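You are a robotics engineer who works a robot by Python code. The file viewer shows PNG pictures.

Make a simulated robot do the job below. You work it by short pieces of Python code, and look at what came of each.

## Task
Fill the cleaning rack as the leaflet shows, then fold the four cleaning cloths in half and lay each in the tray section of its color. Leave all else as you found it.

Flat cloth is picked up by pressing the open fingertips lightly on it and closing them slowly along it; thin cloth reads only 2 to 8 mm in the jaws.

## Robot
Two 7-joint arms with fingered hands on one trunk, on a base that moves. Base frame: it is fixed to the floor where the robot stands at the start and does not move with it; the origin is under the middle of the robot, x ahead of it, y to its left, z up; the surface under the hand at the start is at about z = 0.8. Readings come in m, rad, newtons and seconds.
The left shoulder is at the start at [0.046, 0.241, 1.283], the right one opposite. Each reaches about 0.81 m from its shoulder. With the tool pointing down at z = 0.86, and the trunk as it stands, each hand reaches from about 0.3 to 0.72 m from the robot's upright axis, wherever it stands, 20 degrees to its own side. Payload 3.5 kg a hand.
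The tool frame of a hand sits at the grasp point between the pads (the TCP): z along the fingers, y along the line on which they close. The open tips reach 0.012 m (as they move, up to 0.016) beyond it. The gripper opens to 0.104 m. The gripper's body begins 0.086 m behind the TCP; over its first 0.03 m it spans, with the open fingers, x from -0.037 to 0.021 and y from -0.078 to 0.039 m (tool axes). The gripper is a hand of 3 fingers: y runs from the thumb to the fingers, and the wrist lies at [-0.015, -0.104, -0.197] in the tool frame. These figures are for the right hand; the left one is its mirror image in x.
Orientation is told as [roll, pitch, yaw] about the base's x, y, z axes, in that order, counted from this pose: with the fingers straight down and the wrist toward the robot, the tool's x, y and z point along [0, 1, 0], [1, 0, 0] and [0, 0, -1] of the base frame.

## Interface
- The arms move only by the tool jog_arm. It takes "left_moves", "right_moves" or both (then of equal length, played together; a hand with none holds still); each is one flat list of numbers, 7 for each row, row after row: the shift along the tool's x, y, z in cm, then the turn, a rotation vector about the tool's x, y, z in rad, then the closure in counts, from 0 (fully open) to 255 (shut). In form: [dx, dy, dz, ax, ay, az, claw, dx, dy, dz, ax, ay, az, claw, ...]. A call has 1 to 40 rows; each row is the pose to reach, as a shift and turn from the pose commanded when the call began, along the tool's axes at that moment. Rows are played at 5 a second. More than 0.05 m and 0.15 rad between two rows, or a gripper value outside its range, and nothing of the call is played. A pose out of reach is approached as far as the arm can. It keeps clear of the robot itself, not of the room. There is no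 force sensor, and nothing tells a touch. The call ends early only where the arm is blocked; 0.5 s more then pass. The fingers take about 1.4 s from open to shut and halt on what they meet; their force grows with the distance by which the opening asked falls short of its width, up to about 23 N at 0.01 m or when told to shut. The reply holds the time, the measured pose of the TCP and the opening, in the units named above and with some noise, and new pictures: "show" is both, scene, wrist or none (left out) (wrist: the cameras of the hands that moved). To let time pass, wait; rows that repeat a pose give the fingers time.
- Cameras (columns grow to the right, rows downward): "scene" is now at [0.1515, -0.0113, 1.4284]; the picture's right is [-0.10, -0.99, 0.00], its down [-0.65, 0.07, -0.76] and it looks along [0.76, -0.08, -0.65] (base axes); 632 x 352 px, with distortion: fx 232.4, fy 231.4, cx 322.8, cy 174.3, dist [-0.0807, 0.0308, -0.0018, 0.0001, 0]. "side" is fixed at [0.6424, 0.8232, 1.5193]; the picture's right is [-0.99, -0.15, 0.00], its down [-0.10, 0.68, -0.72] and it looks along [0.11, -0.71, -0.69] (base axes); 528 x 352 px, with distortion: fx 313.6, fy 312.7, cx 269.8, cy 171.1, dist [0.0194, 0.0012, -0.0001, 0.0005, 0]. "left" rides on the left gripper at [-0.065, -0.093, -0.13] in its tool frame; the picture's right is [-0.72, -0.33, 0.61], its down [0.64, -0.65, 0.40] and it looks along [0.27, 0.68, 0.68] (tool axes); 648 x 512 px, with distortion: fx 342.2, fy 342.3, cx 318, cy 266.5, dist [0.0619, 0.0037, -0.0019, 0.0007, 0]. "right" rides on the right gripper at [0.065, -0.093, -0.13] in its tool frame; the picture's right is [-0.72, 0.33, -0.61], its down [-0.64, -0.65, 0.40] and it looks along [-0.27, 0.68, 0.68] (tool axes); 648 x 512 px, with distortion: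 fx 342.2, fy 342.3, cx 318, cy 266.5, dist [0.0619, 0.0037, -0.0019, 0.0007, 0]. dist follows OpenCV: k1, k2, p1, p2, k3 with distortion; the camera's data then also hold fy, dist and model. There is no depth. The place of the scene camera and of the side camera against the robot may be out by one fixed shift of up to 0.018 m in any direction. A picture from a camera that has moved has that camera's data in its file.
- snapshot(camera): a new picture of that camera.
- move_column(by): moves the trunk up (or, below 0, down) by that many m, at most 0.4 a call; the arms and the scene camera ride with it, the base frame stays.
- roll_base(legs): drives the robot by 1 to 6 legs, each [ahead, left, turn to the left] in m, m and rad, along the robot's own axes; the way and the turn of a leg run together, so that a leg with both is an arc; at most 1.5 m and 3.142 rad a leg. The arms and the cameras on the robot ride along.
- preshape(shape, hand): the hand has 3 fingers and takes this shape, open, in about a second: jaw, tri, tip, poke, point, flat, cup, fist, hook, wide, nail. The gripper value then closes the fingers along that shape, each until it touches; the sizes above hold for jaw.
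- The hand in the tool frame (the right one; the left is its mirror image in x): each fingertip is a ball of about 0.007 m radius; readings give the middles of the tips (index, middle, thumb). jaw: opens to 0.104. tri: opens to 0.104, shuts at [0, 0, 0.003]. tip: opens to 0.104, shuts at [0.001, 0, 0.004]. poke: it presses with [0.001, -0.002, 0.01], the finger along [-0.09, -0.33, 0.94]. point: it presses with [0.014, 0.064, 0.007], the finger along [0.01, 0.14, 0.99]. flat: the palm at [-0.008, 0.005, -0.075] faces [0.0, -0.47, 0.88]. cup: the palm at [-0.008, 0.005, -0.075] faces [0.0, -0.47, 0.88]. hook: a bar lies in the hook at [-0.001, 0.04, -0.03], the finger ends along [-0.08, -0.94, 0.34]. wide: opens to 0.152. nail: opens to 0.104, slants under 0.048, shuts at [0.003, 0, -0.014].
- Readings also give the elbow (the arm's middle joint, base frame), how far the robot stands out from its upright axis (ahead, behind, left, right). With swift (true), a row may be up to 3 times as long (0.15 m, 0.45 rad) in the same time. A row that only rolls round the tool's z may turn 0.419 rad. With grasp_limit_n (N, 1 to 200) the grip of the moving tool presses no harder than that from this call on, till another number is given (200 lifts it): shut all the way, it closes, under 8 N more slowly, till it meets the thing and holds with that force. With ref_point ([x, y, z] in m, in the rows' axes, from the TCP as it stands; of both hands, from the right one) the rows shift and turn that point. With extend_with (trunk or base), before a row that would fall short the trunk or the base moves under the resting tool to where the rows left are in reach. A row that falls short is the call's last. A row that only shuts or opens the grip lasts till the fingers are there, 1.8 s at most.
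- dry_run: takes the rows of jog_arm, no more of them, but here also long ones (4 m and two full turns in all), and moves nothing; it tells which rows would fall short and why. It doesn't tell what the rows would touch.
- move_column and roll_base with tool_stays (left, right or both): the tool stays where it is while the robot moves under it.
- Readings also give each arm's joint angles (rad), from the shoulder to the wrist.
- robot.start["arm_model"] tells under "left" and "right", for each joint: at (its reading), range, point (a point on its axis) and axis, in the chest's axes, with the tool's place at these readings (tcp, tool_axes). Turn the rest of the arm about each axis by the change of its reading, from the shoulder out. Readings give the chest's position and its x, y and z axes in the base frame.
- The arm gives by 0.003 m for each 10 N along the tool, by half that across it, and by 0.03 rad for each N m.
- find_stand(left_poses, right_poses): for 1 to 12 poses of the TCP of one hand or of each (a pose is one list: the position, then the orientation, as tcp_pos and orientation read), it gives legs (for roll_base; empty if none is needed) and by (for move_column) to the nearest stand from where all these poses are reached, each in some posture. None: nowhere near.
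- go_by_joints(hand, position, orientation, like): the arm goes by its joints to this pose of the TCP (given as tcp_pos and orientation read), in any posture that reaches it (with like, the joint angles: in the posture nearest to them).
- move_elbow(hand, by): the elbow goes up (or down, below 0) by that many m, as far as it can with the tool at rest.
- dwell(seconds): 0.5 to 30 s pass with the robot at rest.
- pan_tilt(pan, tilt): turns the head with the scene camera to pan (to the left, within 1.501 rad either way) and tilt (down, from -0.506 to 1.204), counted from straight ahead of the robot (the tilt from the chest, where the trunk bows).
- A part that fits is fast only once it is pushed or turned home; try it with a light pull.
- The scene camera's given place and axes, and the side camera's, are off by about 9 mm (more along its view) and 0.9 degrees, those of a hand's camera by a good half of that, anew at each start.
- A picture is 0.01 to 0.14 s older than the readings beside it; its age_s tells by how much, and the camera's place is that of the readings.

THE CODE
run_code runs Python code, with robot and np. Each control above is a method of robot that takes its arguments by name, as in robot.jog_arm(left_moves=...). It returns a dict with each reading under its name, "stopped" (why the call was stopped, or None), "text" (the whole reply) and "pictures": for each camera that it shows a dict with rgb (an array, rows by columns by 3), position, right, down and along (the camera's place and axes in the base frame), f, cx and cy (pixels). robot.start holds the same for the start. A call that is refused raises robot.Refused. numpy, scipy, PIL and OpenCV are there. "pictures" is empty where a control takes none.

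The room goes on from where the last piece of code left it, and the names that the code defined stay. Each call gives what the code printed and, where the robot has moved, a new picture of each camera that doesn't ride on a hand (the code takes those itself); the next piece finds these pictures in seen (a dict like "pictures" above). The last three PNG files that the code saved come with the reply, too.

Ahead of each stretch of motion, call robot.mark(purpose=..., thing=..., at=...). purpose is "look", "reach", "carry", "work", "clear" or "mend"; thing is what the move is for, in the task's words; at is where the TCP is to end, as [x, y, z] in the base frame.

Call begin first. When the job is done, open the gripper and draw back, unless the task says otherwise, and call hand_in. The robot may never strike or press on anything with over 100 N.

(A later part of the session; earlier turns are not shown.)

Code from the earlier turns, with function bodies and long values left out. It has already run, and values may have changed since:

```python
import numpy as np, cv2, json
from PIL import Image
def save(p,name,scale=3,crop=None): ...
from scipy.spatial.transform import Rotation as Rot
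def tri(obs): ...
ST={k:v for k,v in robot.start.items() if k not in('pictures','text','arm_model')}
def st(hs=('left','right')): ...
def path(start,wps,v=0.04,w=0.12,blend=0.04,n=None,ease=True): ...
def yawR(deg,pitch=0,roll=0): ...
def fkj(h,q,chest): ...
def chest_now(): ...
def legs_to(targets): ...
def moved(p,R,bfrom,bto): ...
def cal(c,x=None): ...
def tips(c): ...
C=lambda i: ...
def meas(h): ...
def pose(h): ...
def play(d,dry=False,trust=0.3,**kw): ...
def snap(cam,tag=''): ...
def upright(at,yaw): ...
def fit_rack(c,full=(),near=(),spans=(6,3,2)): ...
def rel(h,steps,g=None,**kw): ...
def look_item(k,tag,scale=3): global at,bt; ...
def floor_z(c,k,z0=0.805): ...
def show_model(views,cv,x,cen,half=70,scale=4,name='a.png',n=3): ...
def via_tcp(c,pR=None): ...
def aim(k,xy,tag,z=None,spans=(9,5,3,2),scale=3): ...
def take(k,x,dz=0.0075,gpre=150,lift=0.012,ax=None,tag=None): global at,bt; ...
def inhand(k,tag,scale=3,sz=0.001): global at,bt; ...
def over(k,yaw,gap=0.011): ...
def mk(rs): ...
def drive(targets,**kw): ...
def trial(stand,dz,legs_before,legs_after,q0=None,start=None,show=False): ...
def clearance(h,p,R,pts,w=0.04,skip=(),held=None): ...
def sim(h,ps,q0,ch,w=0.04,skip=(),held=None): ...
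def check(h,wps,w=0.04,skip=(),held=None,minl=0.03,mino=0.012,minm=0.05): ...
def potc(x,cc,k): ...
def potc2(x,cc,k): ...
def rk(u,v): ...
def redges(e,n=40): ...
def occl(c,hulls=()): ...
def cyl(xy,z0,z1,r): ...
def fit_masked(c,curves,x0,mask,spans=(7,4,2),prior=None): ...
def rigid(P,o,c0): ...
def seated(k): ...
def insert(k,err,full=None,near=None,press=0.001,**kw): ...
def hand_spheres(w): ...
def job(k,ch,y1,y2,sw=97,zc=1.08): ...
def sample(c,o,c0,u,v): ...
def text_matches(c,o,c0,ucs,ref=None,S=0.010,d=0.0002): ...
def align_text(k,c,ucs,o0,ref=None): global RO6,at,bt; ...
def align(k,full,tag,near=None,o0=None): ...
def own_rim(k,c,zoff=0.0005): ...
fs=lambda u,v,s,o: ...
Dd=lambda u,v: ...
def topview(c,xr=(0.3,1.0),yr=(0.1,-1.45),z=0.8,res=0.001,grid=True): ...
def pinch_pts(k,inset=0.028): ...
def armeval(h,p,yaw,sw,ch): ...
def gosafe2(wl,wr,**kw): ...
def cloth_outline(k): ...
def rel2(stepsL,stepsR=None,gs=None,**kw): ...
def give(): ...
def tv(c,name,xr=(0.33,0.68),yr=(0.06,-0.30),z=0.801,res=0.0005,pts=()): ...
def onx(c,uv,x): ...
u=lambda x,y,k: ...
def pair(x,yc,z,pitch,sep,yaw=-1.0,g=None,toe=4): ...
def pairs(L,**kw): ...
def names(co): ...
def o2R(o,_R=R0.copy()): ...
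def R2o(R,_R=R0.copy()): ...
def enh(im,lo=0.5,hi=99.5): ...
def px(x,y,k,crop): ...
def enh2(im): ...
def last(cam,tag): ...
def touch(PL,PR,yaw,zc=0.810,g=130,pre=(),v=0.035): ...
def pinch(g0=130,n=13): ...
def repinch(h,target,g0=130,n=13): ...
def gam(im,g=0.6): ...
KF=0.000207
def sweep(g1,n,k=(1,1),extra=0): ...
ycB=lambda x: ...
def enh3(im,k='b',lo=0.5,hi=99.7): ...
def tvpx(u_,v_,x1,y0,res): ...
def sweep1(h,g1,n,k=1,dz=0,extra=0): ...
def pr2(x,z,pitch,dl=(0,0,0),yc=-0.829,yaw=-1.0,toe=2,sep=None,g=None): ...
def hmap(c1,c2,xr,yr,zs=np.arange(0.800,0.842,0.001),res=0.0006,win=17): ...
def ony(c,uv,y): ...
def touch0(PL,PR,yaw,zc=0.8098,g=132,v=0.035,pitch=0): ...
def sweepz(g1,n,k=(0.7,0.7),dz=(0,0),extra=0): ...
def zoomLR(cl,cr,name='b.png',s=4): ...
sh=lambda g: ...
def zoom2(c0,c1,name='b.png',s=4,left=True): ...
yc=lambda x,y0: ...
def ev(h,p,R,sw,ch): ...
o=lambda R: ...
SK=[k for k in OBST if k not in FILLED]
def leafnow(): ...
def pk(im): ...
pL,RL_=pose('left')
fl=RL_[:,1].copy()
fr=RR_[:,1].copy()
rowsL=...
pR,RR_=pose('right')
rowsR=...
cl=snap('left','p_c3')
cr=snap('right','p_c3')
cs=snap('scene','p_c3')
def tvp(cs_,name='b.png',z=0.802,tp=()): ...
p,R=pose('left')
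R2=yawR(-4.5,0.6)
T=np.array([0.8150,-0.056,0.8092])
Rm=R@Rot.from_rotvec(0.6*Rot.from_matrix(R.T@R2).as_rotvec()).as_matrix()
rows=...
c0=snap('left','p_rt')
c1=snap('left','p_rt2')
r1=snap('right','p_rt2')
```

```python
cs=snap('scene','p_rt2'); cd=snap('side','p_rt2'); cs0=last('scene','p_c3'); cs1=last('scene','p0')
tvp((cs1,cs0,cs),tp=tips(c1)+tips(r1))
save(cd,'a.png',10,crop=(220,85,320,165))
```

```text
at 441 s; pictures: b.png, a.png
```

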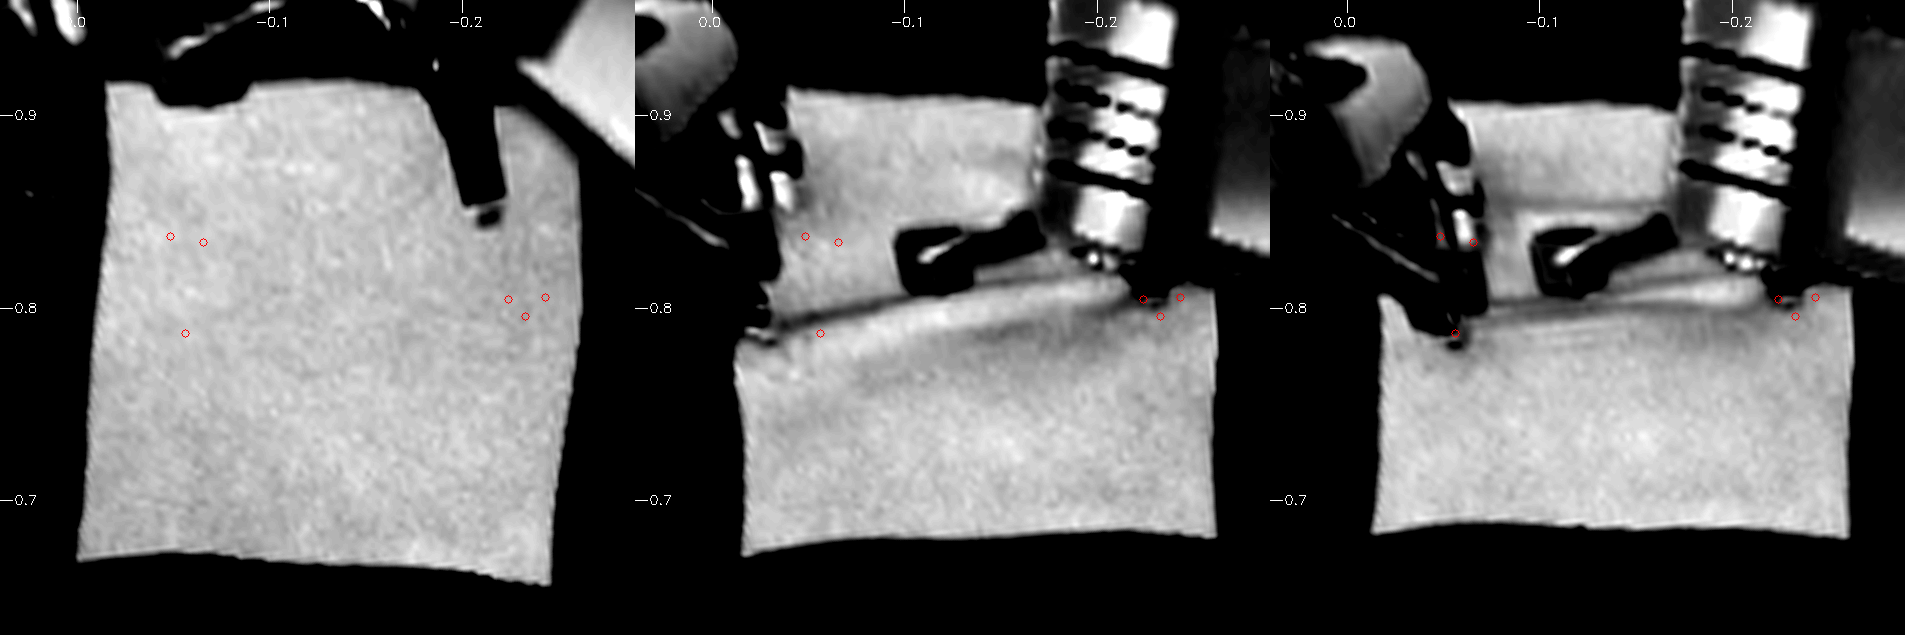

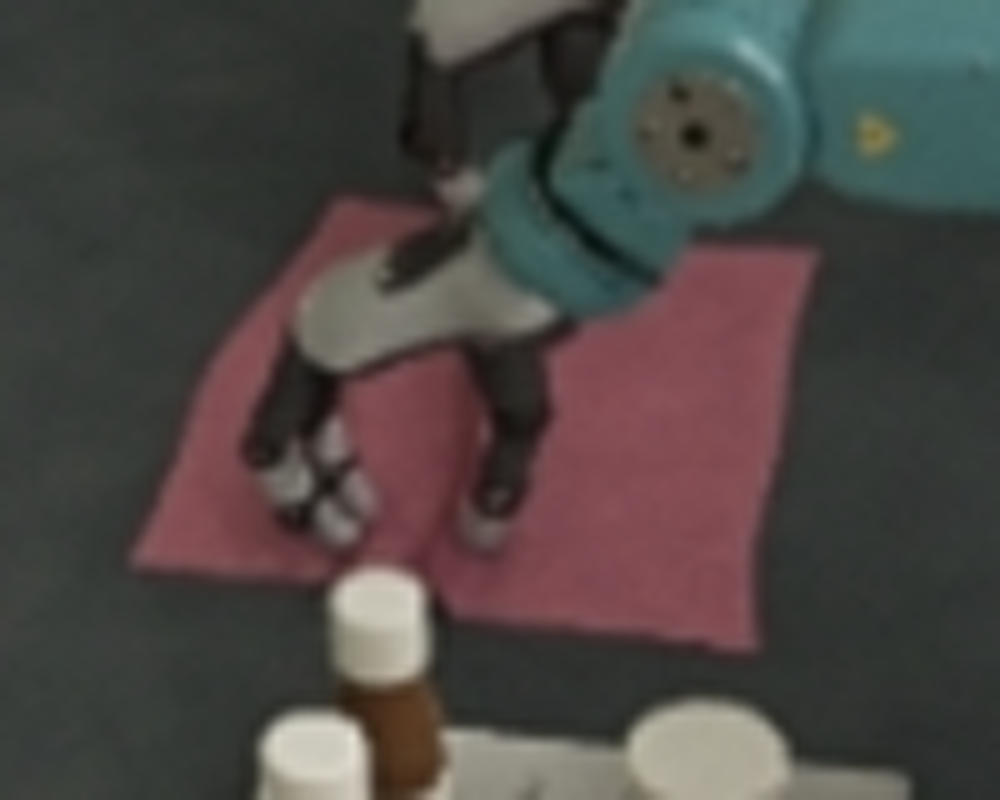

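```python
sweep1('left',218,6,k=-0.7); give(); leafnow(); c2=snap('left','p_rt3'); r2=snap('right','p_rt3'); cs=snap('scene','p_rt3')
zoom2(c1,c2,'a.png'); print(tips(c2))
tvp((c2,r2,cs),tp=tips(c2))
```

```text
left cmd [ 0.8006 -0.0549  0.8092] meas [ 0.8013 -0.0595  0.8112] give mm [ 0.7 -4.6  2. ] ori [-0.003, 0.002, -0.081] w 0.013 [[-0.0048, 0.0103, 0.0032], [0.0103, 0.014, 0.003], [-0.0011, -0.0043, 0.0]]
right cmd [ 0.7989 -0.2335  0.8266] meas [ 0.7989 -0.2331  0.8276] give mm [-0.   0.4  1. ] ori [-0.001, 0.005, 0.002] w 0.0017 [[0.0093, 0.0056, 0.0022], [-0.0099, 0.0068, 0.003], [0.0003, -0.0034, 0.0012]]
swivel 21 leaf 0.039
[array([ 0.8112, -0.0651,  0.808 ]), array([ 0.8161, -0.0504,  0.8081]), array([ 0.7969, -0.0602,  0.8112])]
at 443 s; pictures: scene, side, a.png, b.png
```

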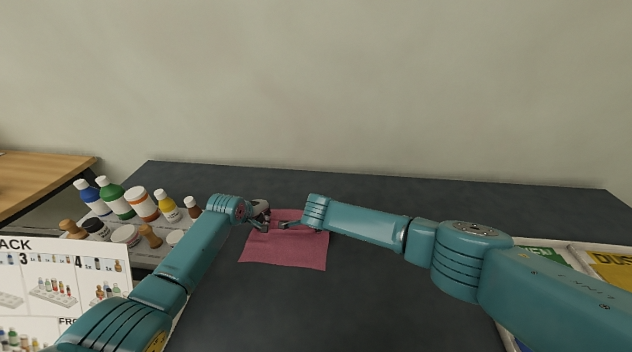

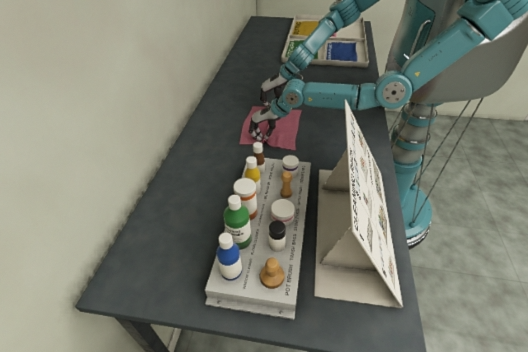

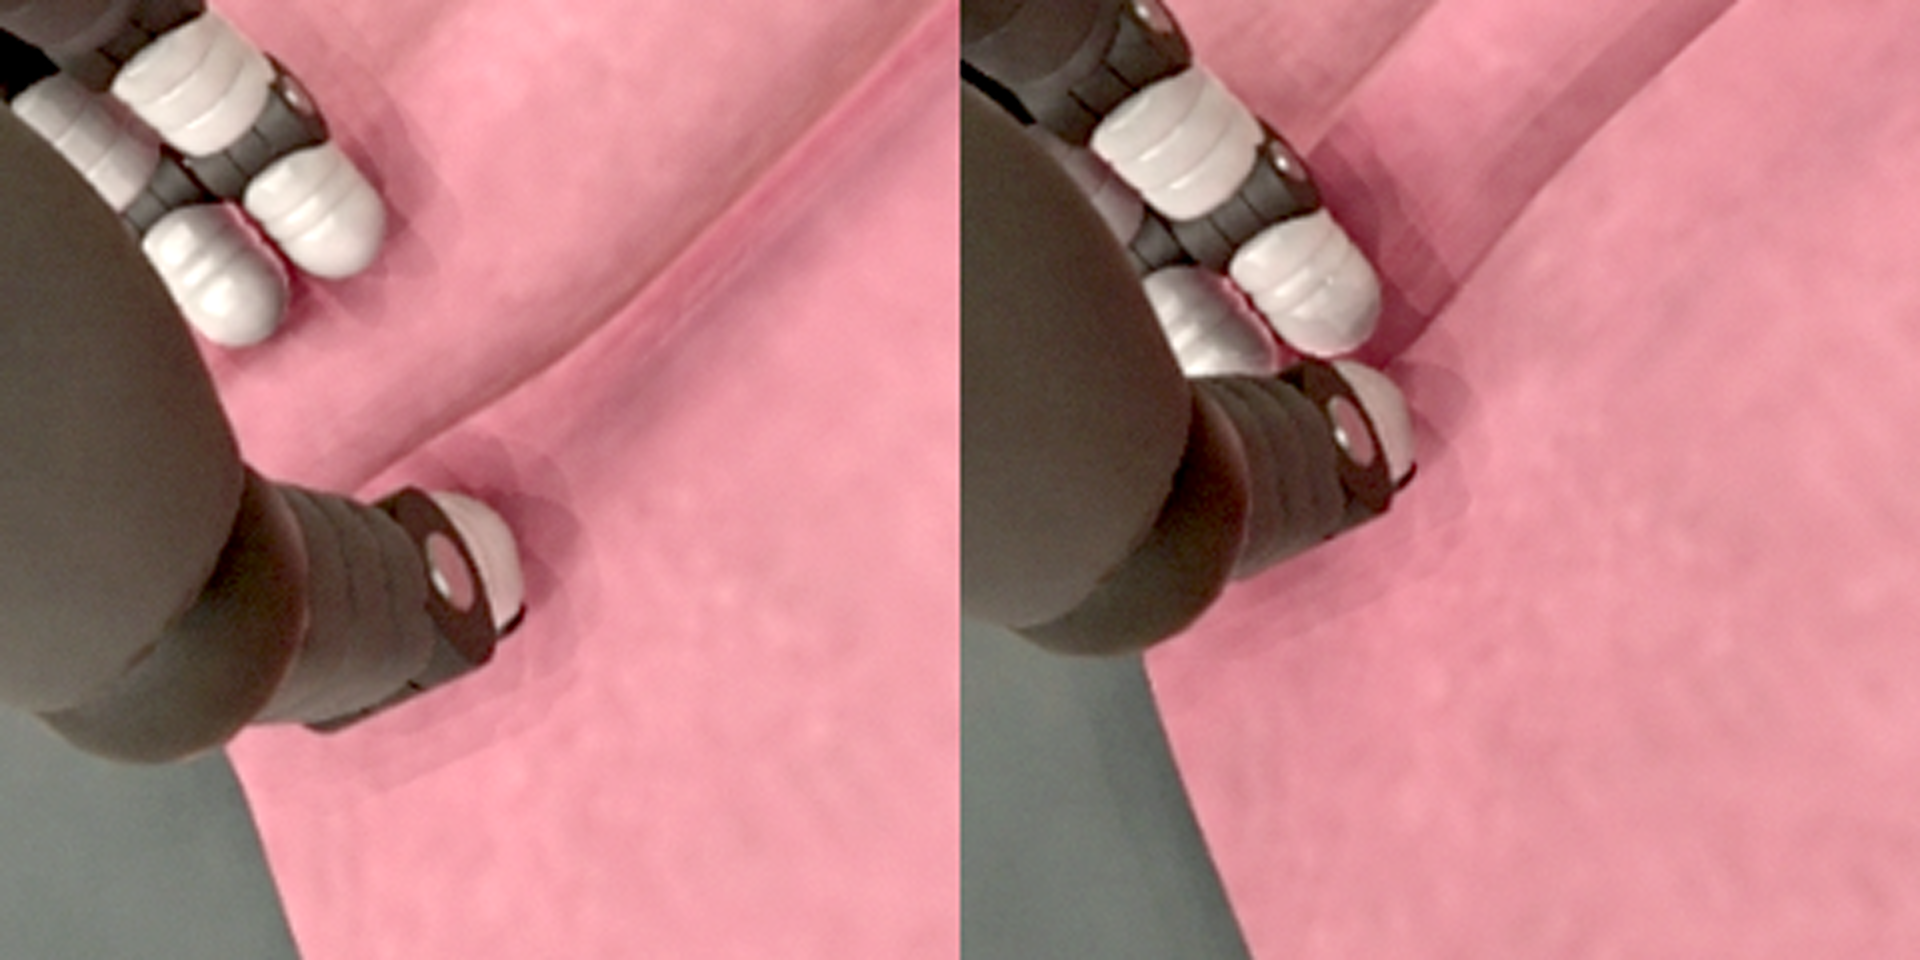

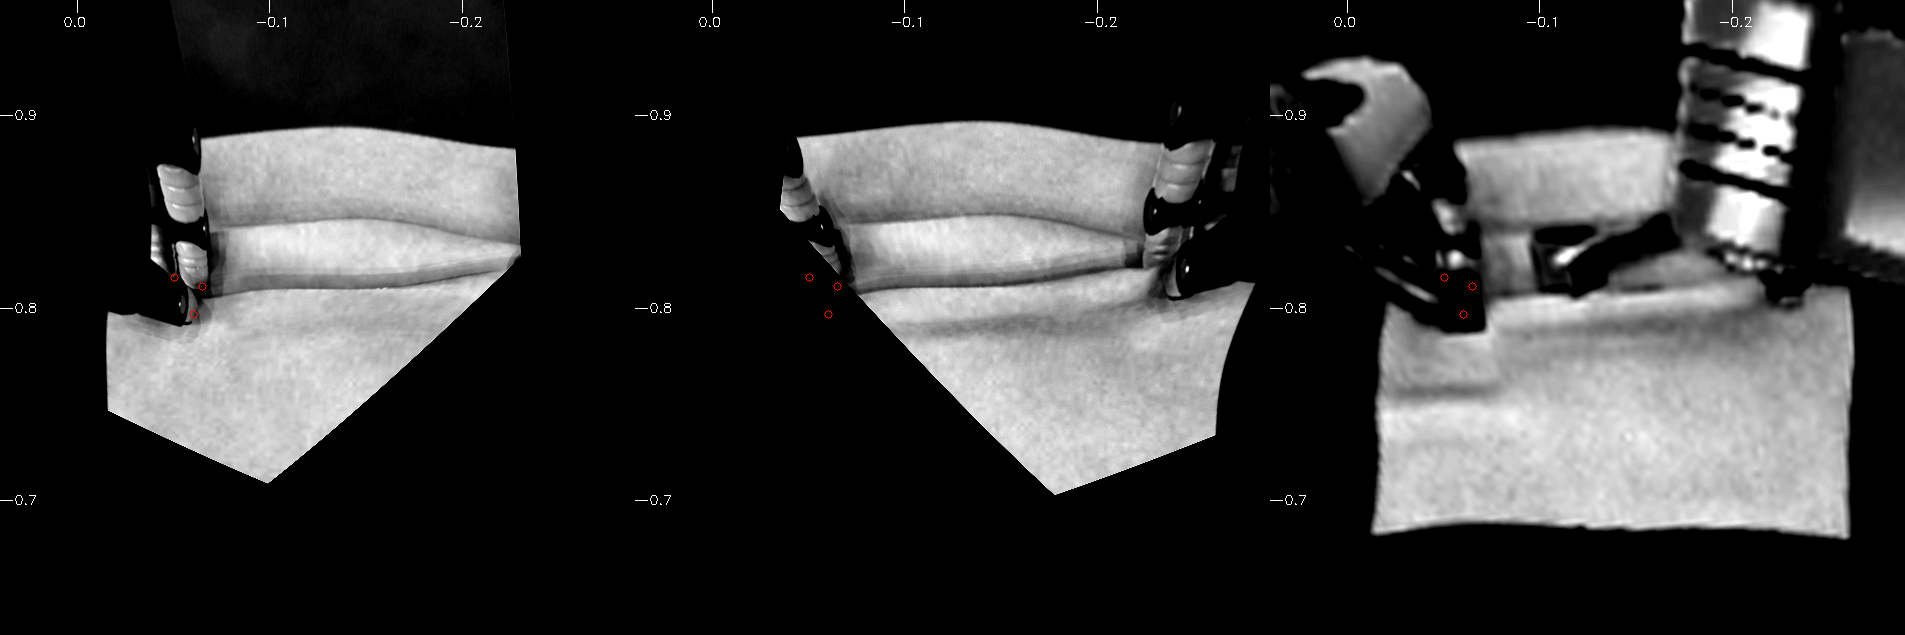

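```python
sweep1('left',255,4,k=-0.8,extra=1); give(); c3=snap('left','p_rt4')
robot.mark(purpose='work',thing='pink cloth',at=[0.797,-0.066,0.85])
pL,RL_=pose('left'); pR,RR_=pose('right')
zl=[0.813,0.819,0.827,0.836,0.844,0.850]; zr=[0.827,0.828,0.832,0.838,0.845,0.850]; dy=[0,0,-0.002,-0.005,-0.008,-0.01]
play({'left':[(np.r_[pL[0],pL[1]+y-0.002,z],RL_,255) for z,y in zip(zl,dy)],'right':[(np.r_[pR[0],pR[1]+y,z],RR_,255) for z,y in zip(zr,dy)]},trust=0); give(); leafnow()
cl=snap('left','p_l1'); cr=snap('right','p_l1'); cs=snap('scene','p_l1'); cd=snap('side','p_l1')
zoomLR(cl,cr,'a.png'); tvp((cl,cr,cs),tp=tips(cl)+tips(cr)); save(cd,'c.png',10,crop=(220,75,320,165))
```

```text
left cmd [ 0.7953 -0.0544  0.8092] meas [ 0.7971 -0.0564  0.8112] give mm [ 1.8 -2.   2. ] ori [-0.003, 0.002, -0.081] w 0.0066 [[-0.006, 0.0104, 0.0032], [0.0114, 0.0093, 0.0022], [-0.0001, -0.002, 0.0008]]
right cmd [ 0.7989 -0.2335  0.8266] meas [ 0.7988 -0.2331  0.8277] give mm [-0.1  0.4  1.1] ori [-0.001, 0.005, 0.002] w 0.0017 [[0.0104, 0.005, 0.0032], [-0.0099, 0.0068, 0.003], [0.0003, -0.0034, 0.0012]]
left cmd [ 0.7953 -0.0664  0.85  ] meas [ 0.7957 -0.0688  0.8502] give mm [ 0.4 -2.4  0.2] ori [0.0, 0.007, -0.078] w 0.0032 [[-0.0085, 0.0061, 0.0021], [0.0108, 0.0094, 0.0024], [-0.0001, 0.0012, -0.0001]]
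right cmd [ 0.7989 -0.2435  0.85  ] meas [ 0.7993 -0.242   0.8517] give mm [0.4 1.5 1.7] ori [-0.001, 0.005, 0.002] w 0.0017 [[0.0104, 0.005, 0.0032], [-0.0099, 0.0068, 0.003], [0.0003, -0.0034, 0.0012]]
swivel 23 leaf 0.04
at 447 s; pictures: scene, side, a.png, b.png, c.png
```

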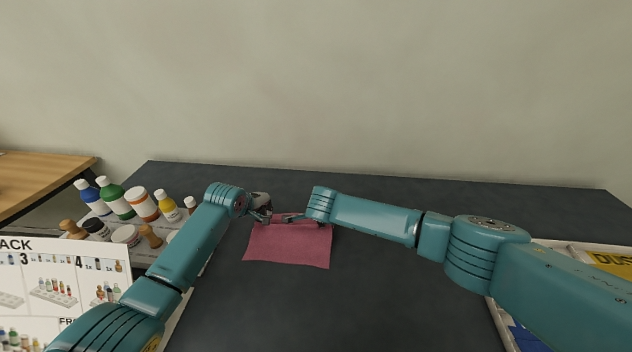

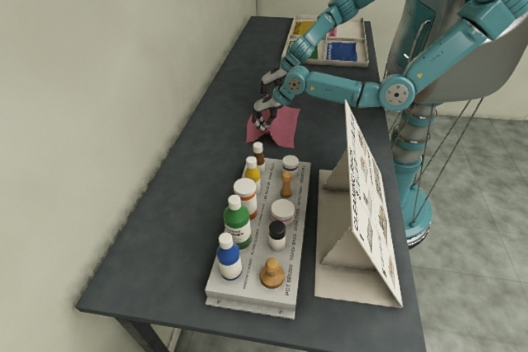

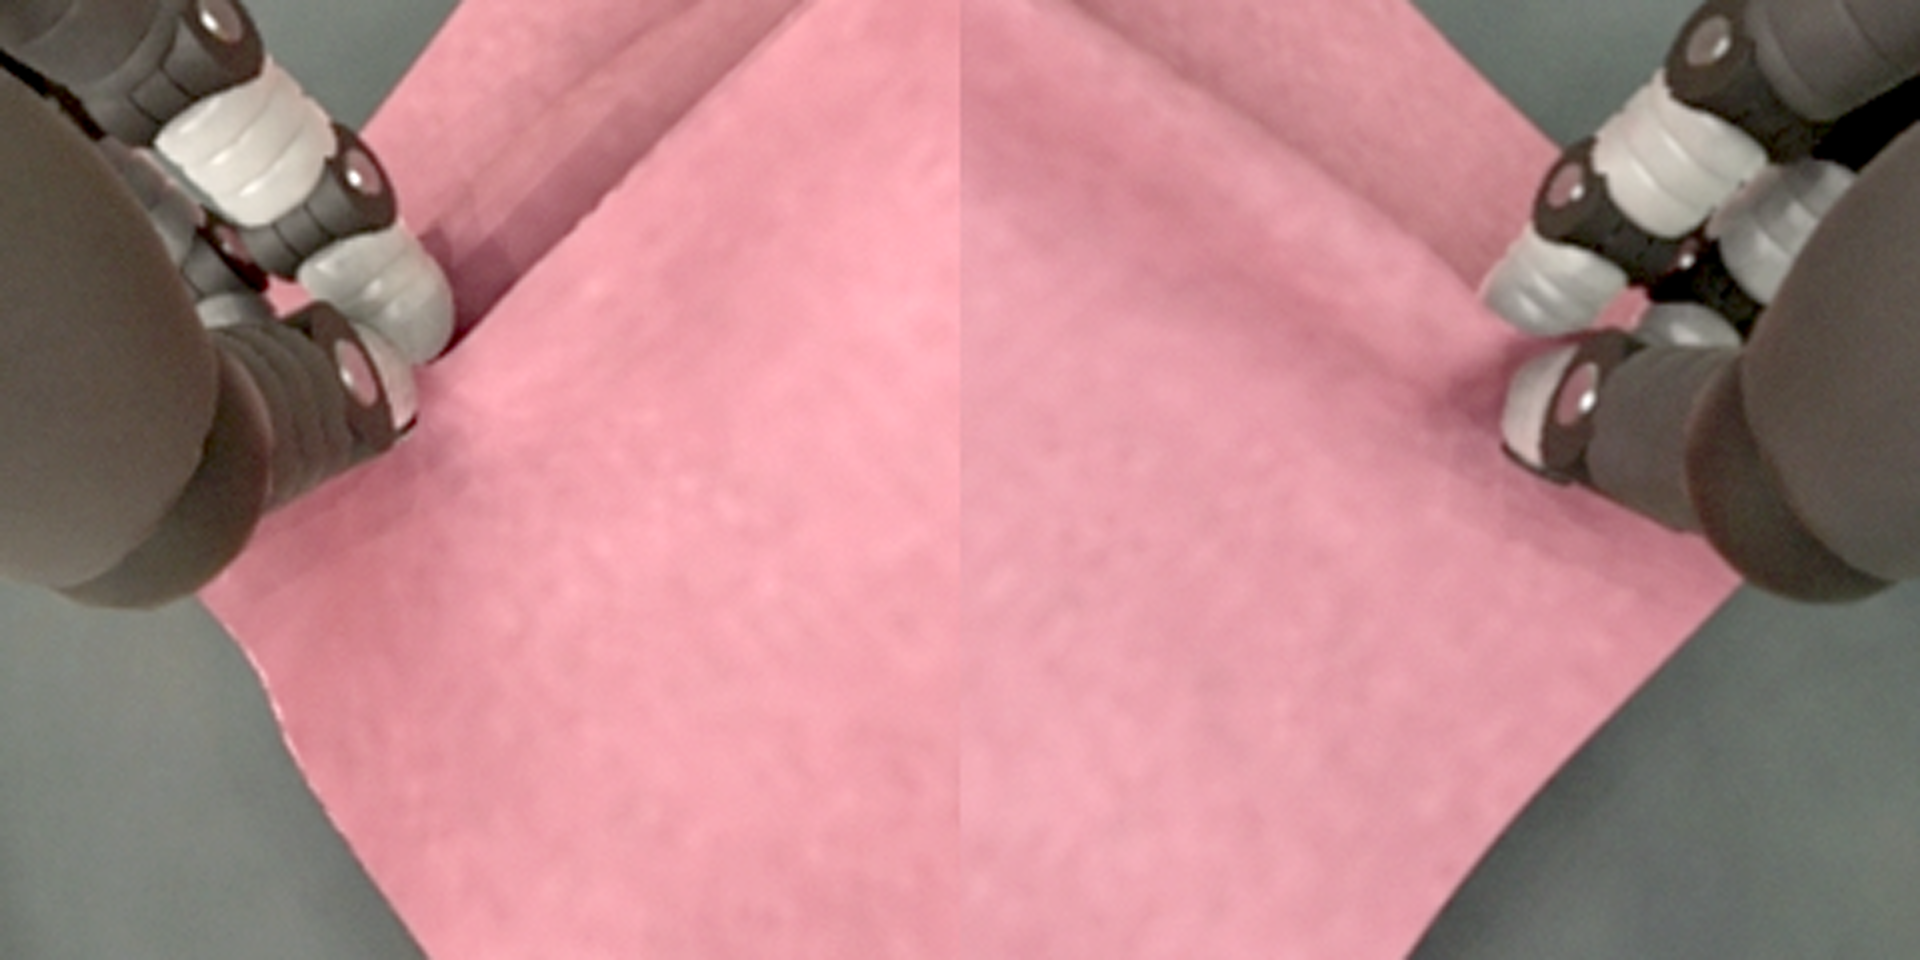

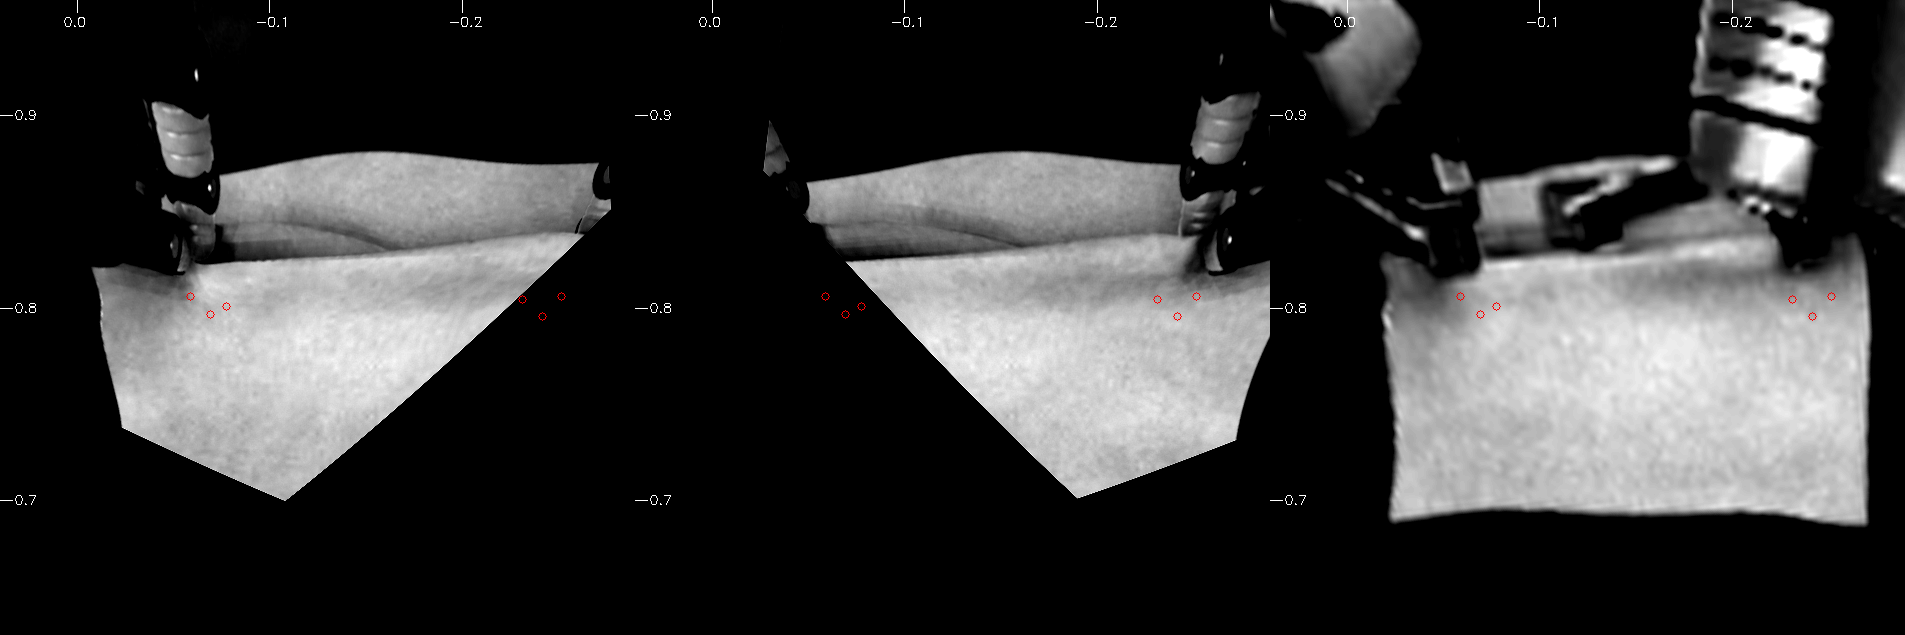

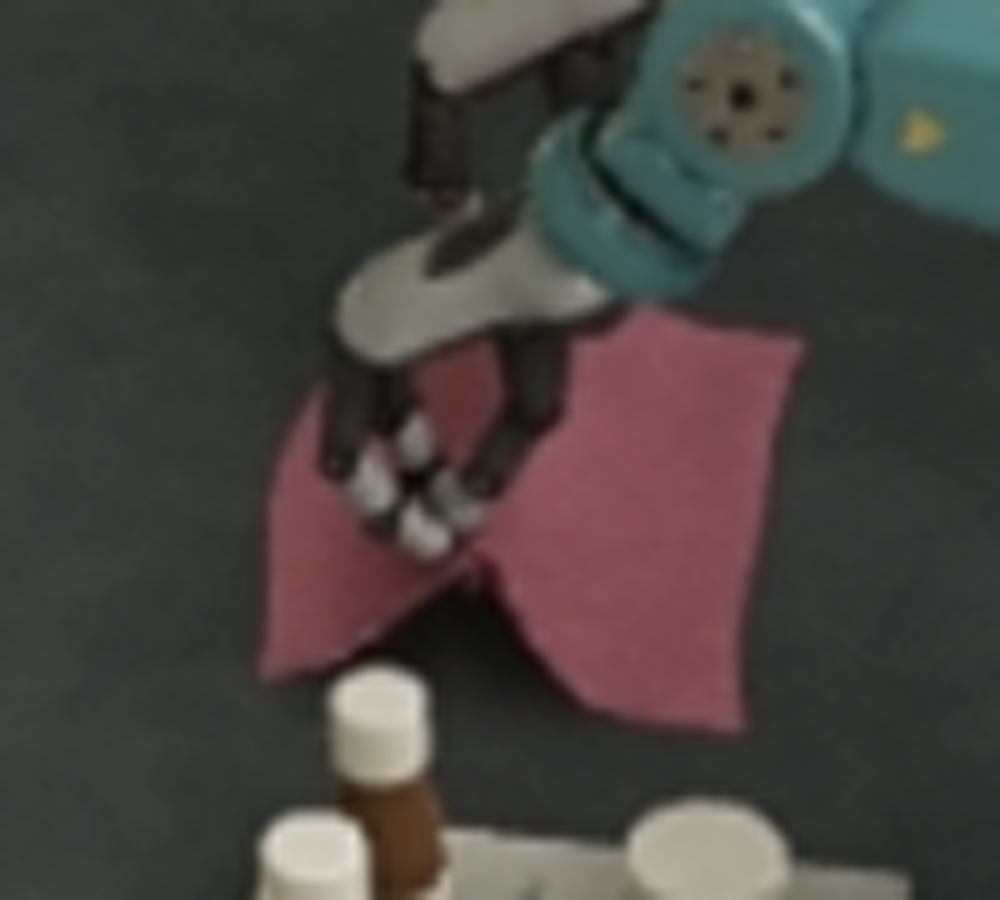

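```python
robot.mark(purpose='carry',thing='pink cloth',at=[0.77,-0.18,0.99])
SEPP=0.177
W=[pair(0.797,-0.172,0.90,0,0.176,yaw=-1,g=255,toe=3),pair(0.795,-0.20,0.955,-2,SEPP,yaw=1.5,g=255,toe=3),pair(0.784,-0.268,0.99,-5,SEPP,yaw=8.9,g=255,toe=3)]
wl=[w[0] for w in W]; wr=[w[1] for w in W]
check('left',wl,w=0.02,skip=SK); check('right',wr,w=0.02,skip=SK)
gosafe2(wl,wr,v=0.016,blend=0.03); give(); leafnow(); st()
cl=snap('left','p_l2'); cr=snap('right','p_l2'); cd=snap('side','p_l2'); cs=snap('scene','p_l2')
Image.fromarray(np.hstack([cl['rgb'],cr['rgb']])).save('a.png'); save(gam(cd['rgb']),'b.png',8,crop=(220,10,340,140)); save(gam(cs['rgb']),'c.png',8,crop=(270,150,410,260))
```

```text
leaf 0.040(36) obj 0.162(brown 8) m 0.34 e 0.000 sw 17 d 0.450
leaf 0.277(11) obj 0.300(purple 11) m 0.55 e 0.000 sw 75 d 0.412
left cmd [ 0.7705 -0.1811  0.9899] meas [ 0.7711 -0.1823  0.9898] give mm [ 0.6 -1.2 -0.1] ori [-0.004, -0.085, 0.104] w 0.0035 [[-0.0092, 0.0058, 0.0021], [0.011, 0.0083, 0.0031], [-0.0001, 0.0012, -0.0001]]
right cmd [ 0.7974 -0.355   0.9901] meas [ 0.7968 -0.354   0.9904] give mm [-0.6  1.   0.3] ori [0.001, -0.085, 0.203] w 0.0009 [[0.0055, 0.0071, 0.0044], [-0.0099, 0.0068, 0.003], [-0.0018, -0.0019, 0.0007]]
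swivel 34 leaf 0.081
left [0.7711, -0.1823, 0.9898] [-0.004, -0.085, 0.104] w 0.0035 elb [0.4478, -0.0153, 1.0773] q [0.845, 0.091, -0.794, 1.574, 0.127, -1.501, 0.74]
right [0.7968, -0.354, 0.9904] [0.001, -0.085, 0.203] w 0.0009 elb [0.5712, -0.6461, 1.1729] q [1.199, 0.637, -1.307, 1.775, 0.569, -1.276, 1.127]
base [0.2218, -0.305, 0.173] chest [0.2475, -0.3021, 1.28] [0.9823, 0.1712, -0.076] t 450.3
at 451 s; pictures: scene, side, a.png, b.png, c.png
```

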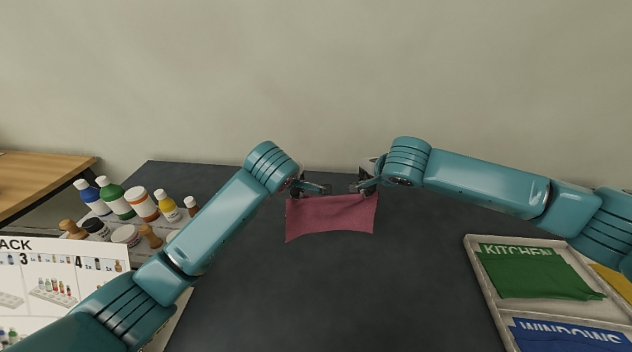

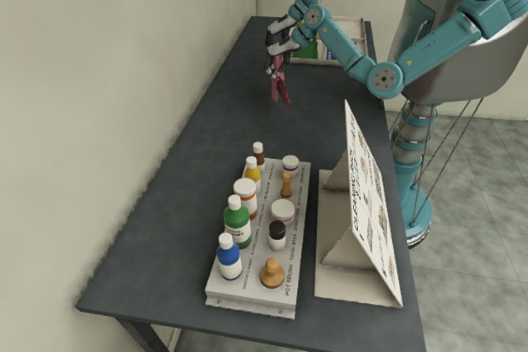

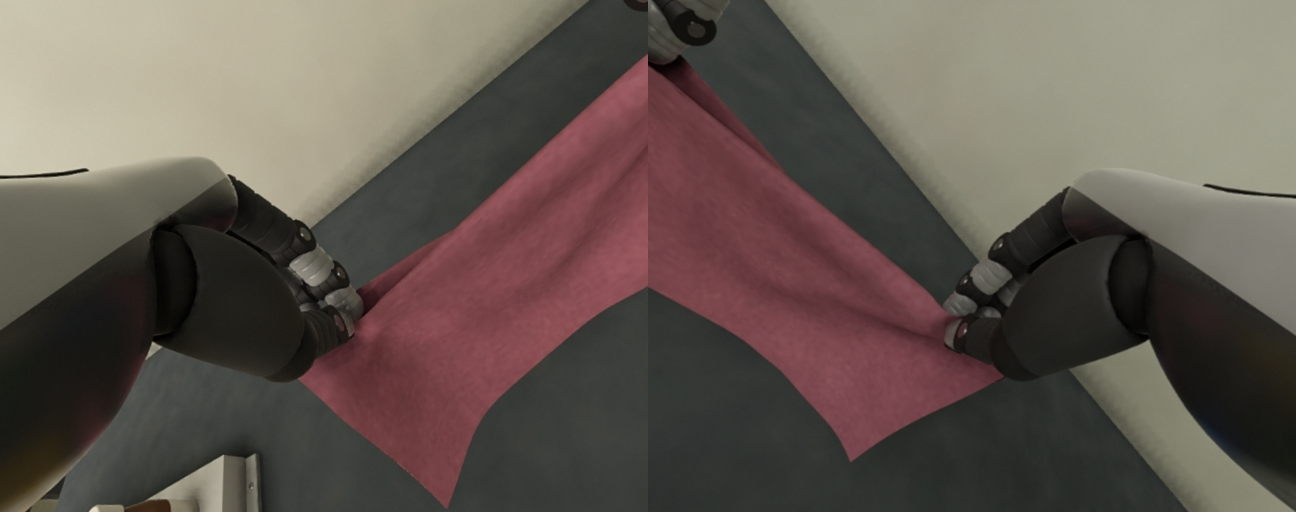

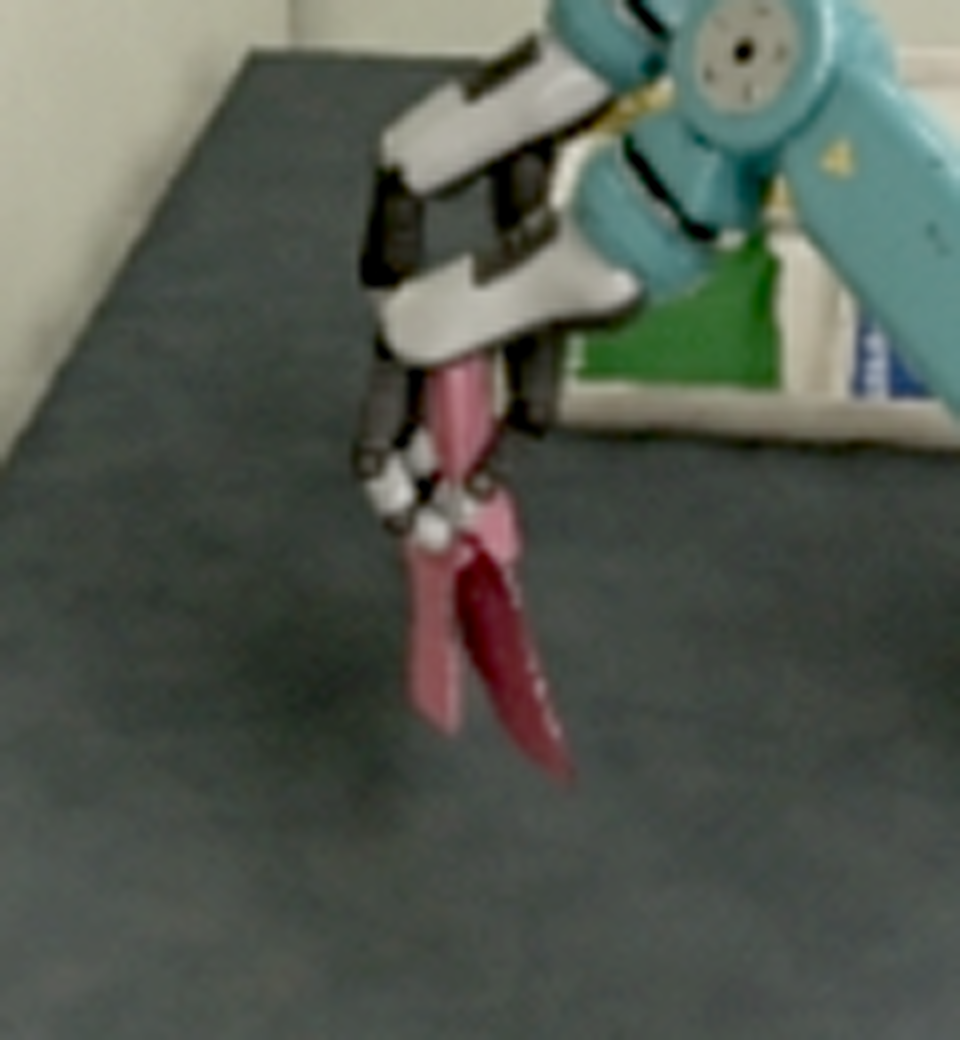

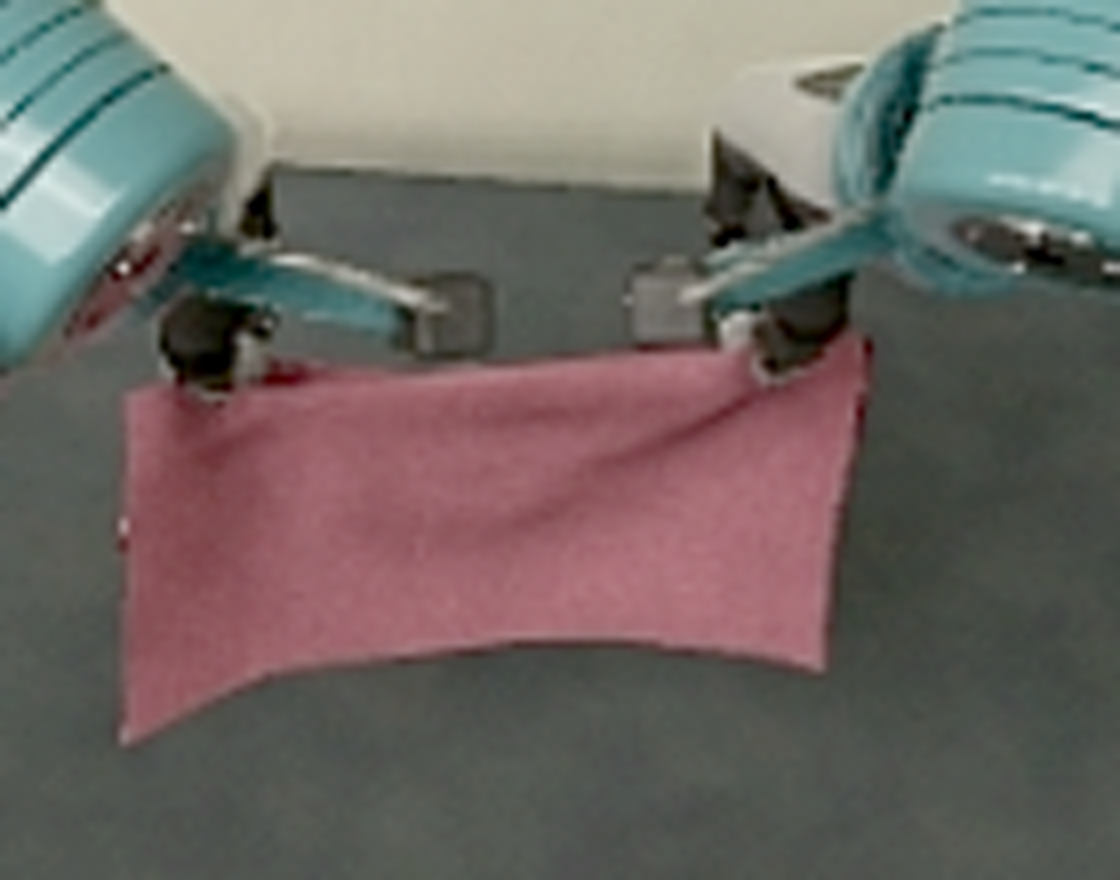

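```python
print('NL',tri([(cal(cl),(447,508)),(cal(cs),(285.6,243.1)),(cal(cd),(291.3,107.8))]))
print('NR',tri([(cal(cr),(203,462)),(cal(cs),(373,234))]))
print('FL',[ony(cal(cd),(276.5,102.3),y) for y in (-0.14,-0.15,-0.16)])
print('FL scene?',tri([(cal(cs),(285.3,218.5)),(cal(cd),(276.5,102.3))]))
print(tips(cl),tips(cr))
```

```text
NL (array([ 0.7142, -0.1541,  0.8733]), [np.float64(0.0009045876870423273), np.float64(0.0027795059273824116), np.float64(0.002491104876668406)])
NR (array([ 0.7699, -0.389 ,  0.8595]), [np.float64(0.00019061973957724013), np.float64(0.00019061973957701101)])
FL [array([ 0.7689, -0.14  ,  0.9023]), array([ 0.7702, -0.15  ,  0.896 ]), array([ 0.7715, -0.16  ,  0.8897])]
FL scene? (array([ 0.7702, -0.1441,  0.9004]), [np.float64(0.0010324737713563752), np.float64(0.0010324737713564346)])
[array([ 0.778 , -0.1908,  0.9882]), array([ 0.7785, -0.1705,  0.9874]), array([ 0.7723, -0.1823,  0.99  ])] [array([ 0.803 , -0.3471,  0.9866]), array([ 0.8057, -0.3623,  0.988 ]), array([ 0.7954, -0.3561,  0.9895])]
at 451 s; pictures: none, as the robot has not moved
```

```python
cds=[snap('side','p_l3') for _ in range(6)]; avd=np.mean([c['rgb'].astype(float) for c in cds],0).astype(np.uint8)
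save(gam(avd),'a.png',18,crop=(255,60,305,112))
cls=[snap('left','p_l3') for _ in range(3)]; crs=[snap('right','p_l3') for _ in range(3)]
al=np.mean([c['rgb'].astype(float) for c in cls],0).astype(np.uint8); ar=np.mean([c['rgb'].astype(float) for c in crs],0).astype(np.uint8)
im=np.hstack([al[220:400,280:460],ar[0:180,0:180]]); save(gam(im),'b.png',5)
print('top of left edge',tri([(cal(cs),(285.8,199.5)),(cal(cd),(278.5,77.5))]))
print('top of right edge',tri([(cal(cs),(378.5,192.5)),(cal(cr),(357,377))]))
```

```text
top of left edge (array([ 0.7638, -0.1576,  0.9879]), [np.float64(0.001577245290827287), np.float64(0.0015772452908276566)])
top of right edge (array([ 0.7959, -0.3857,  0.9958]), [np.float64(0.0013631618194360215), np.float64(0.0013631618194361605)])
at 451 s; pictures: a.png, b.png
```

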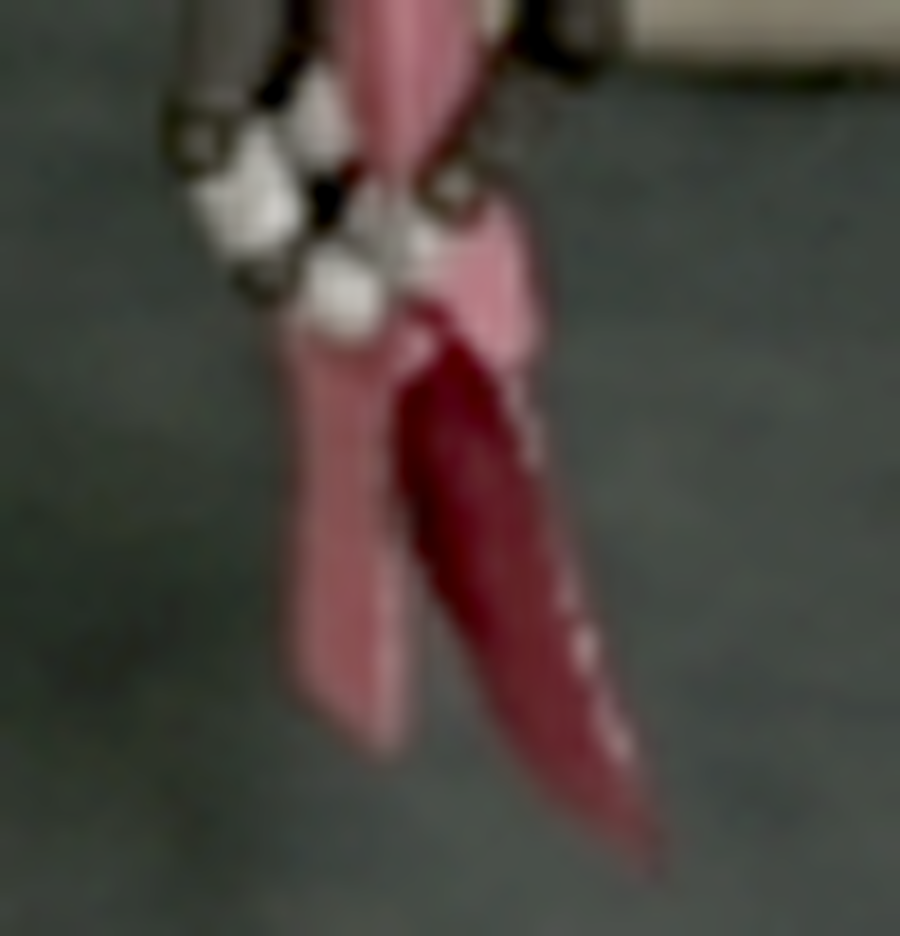

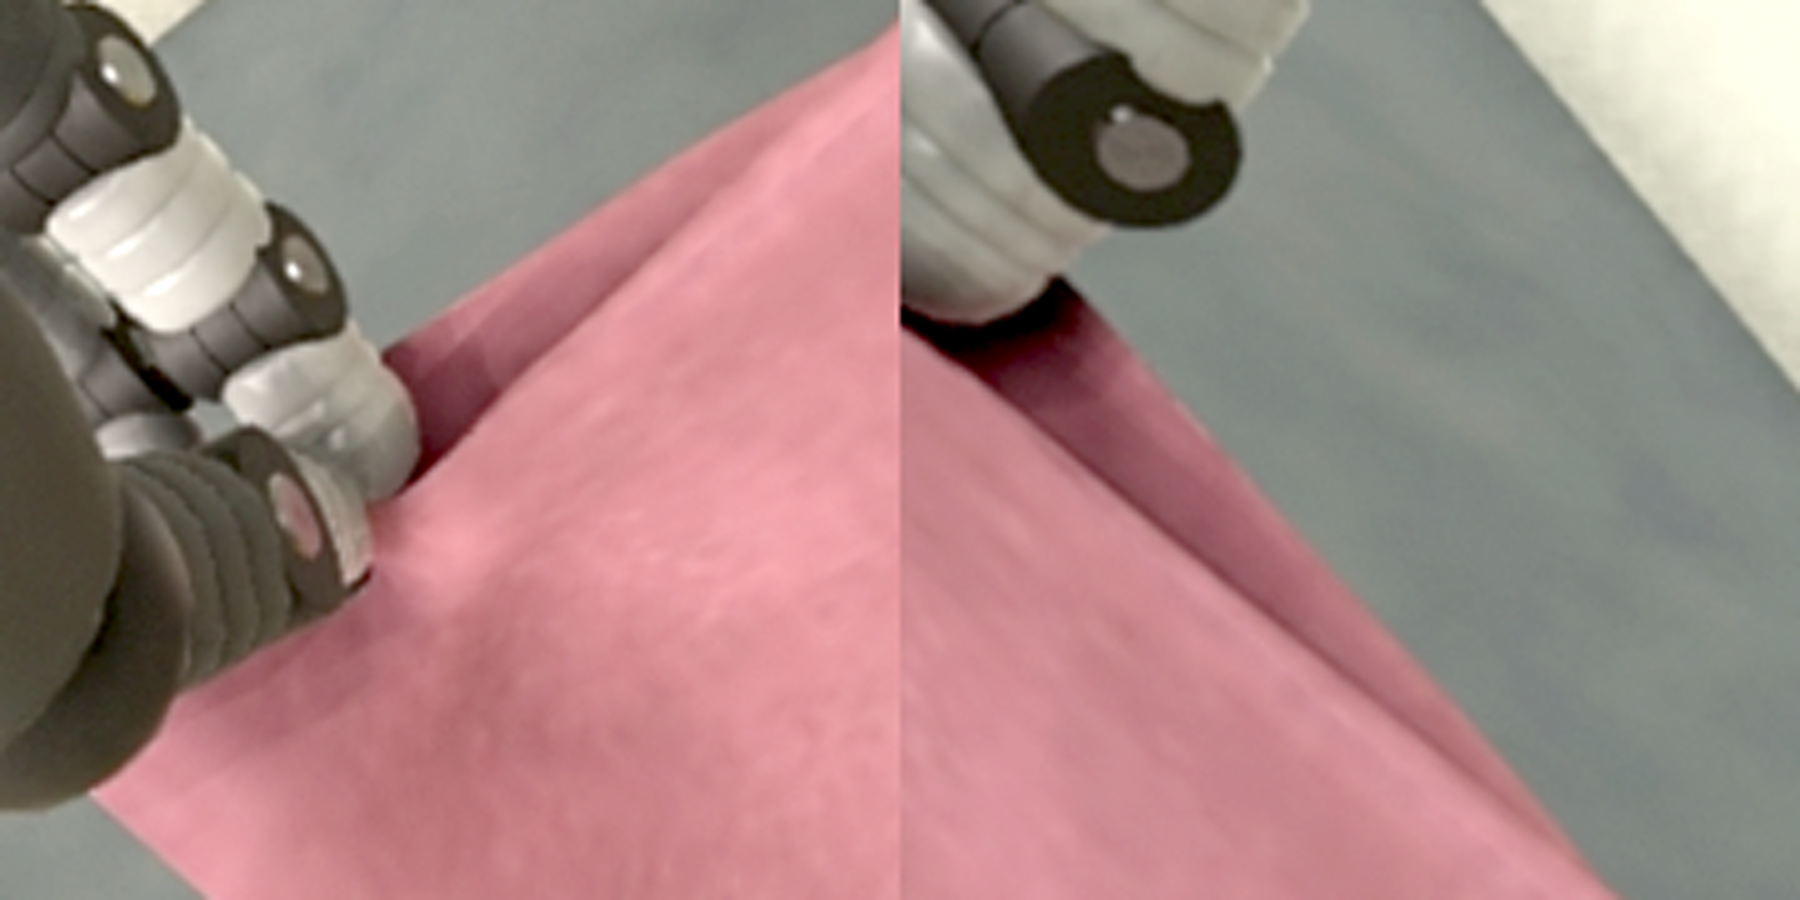

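```python
c=last('scene','g_d'); c2_=last('scene','g0')
print('room corner',[onx(cal(c),(500,110),x).round(2) for x in (1.0,1.1,1.2)],[onx(cal(c2_),(570,97),x).round(2) for x in (1.0,1.1,1.2)])
print(ST['stands out'])
bt=(0.095,-1.06,0.0); b0=ST['robot x, y, heading']; cht=moved(*chest_now(),b0,bt)
LAYP=[(0.698,0.958,-6),(0.665,0.926,-7),(0.62,0.912,-8),(0.575,0.895,-8),(0.512,0.85,-6),(0.476,0.828,-4),(0.462,0.8225,-3)]
ycp=lambda x: -1.127-(x-0.498)*0.0175
wl,wr=pairs([(x,ycp(x),z,p) for x,z,p in LAYP],sep=0.177,g=255,toe=3)
for h,w in(('left',wl),('right',wr)):
    p1,R1=moved(*meas(h),b0,bt); ps=path((p1,R1,255),w+[(w[-1][0]+[0,0,0.114],w[-1][1],120)],0.016,0.12,0.02)
    q,txt,v=sim(h,ps,ST[h+'_joint angles'],cht,0.02,SK); print(h,p1,txt,fkj(h,q,cht)[2][3])
print(legs_to([bt]))
```

```text
room corner [array([ 1.  , -1.48,  1.09]), array([ 1.1 , -1.58,  1.04]), array([ 1.2 , -1.68,  0.99])] [array([ 1.  , -1.46,  1.09]), array([ 1.1 , -1.59,  1.04]), array([ 1.2 , -1.73,  1.  ])]
[0.611, 0.24, 0.314, 0.467]
left [ 0.6572 -1.0337  0.9898] leaf 0.827(20) obj 0.947(purple 20) m 0.24 e 0.000 sw 24 d 0.323 [ 0.2512 -0.7875  0.9983]
right [ 0.653  -1.2072  0.9904] leaf 1.196(11) obj 1.268(purple 11) m 0.11 e 0.000 sw 72 d 0.264 [ 0.2988 -1.5097  1.1245]
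[[-0.19179109237018235, -0.7421478271252974, -0.173]]
at 451 s; pictures: none, as the robot has not moved
```

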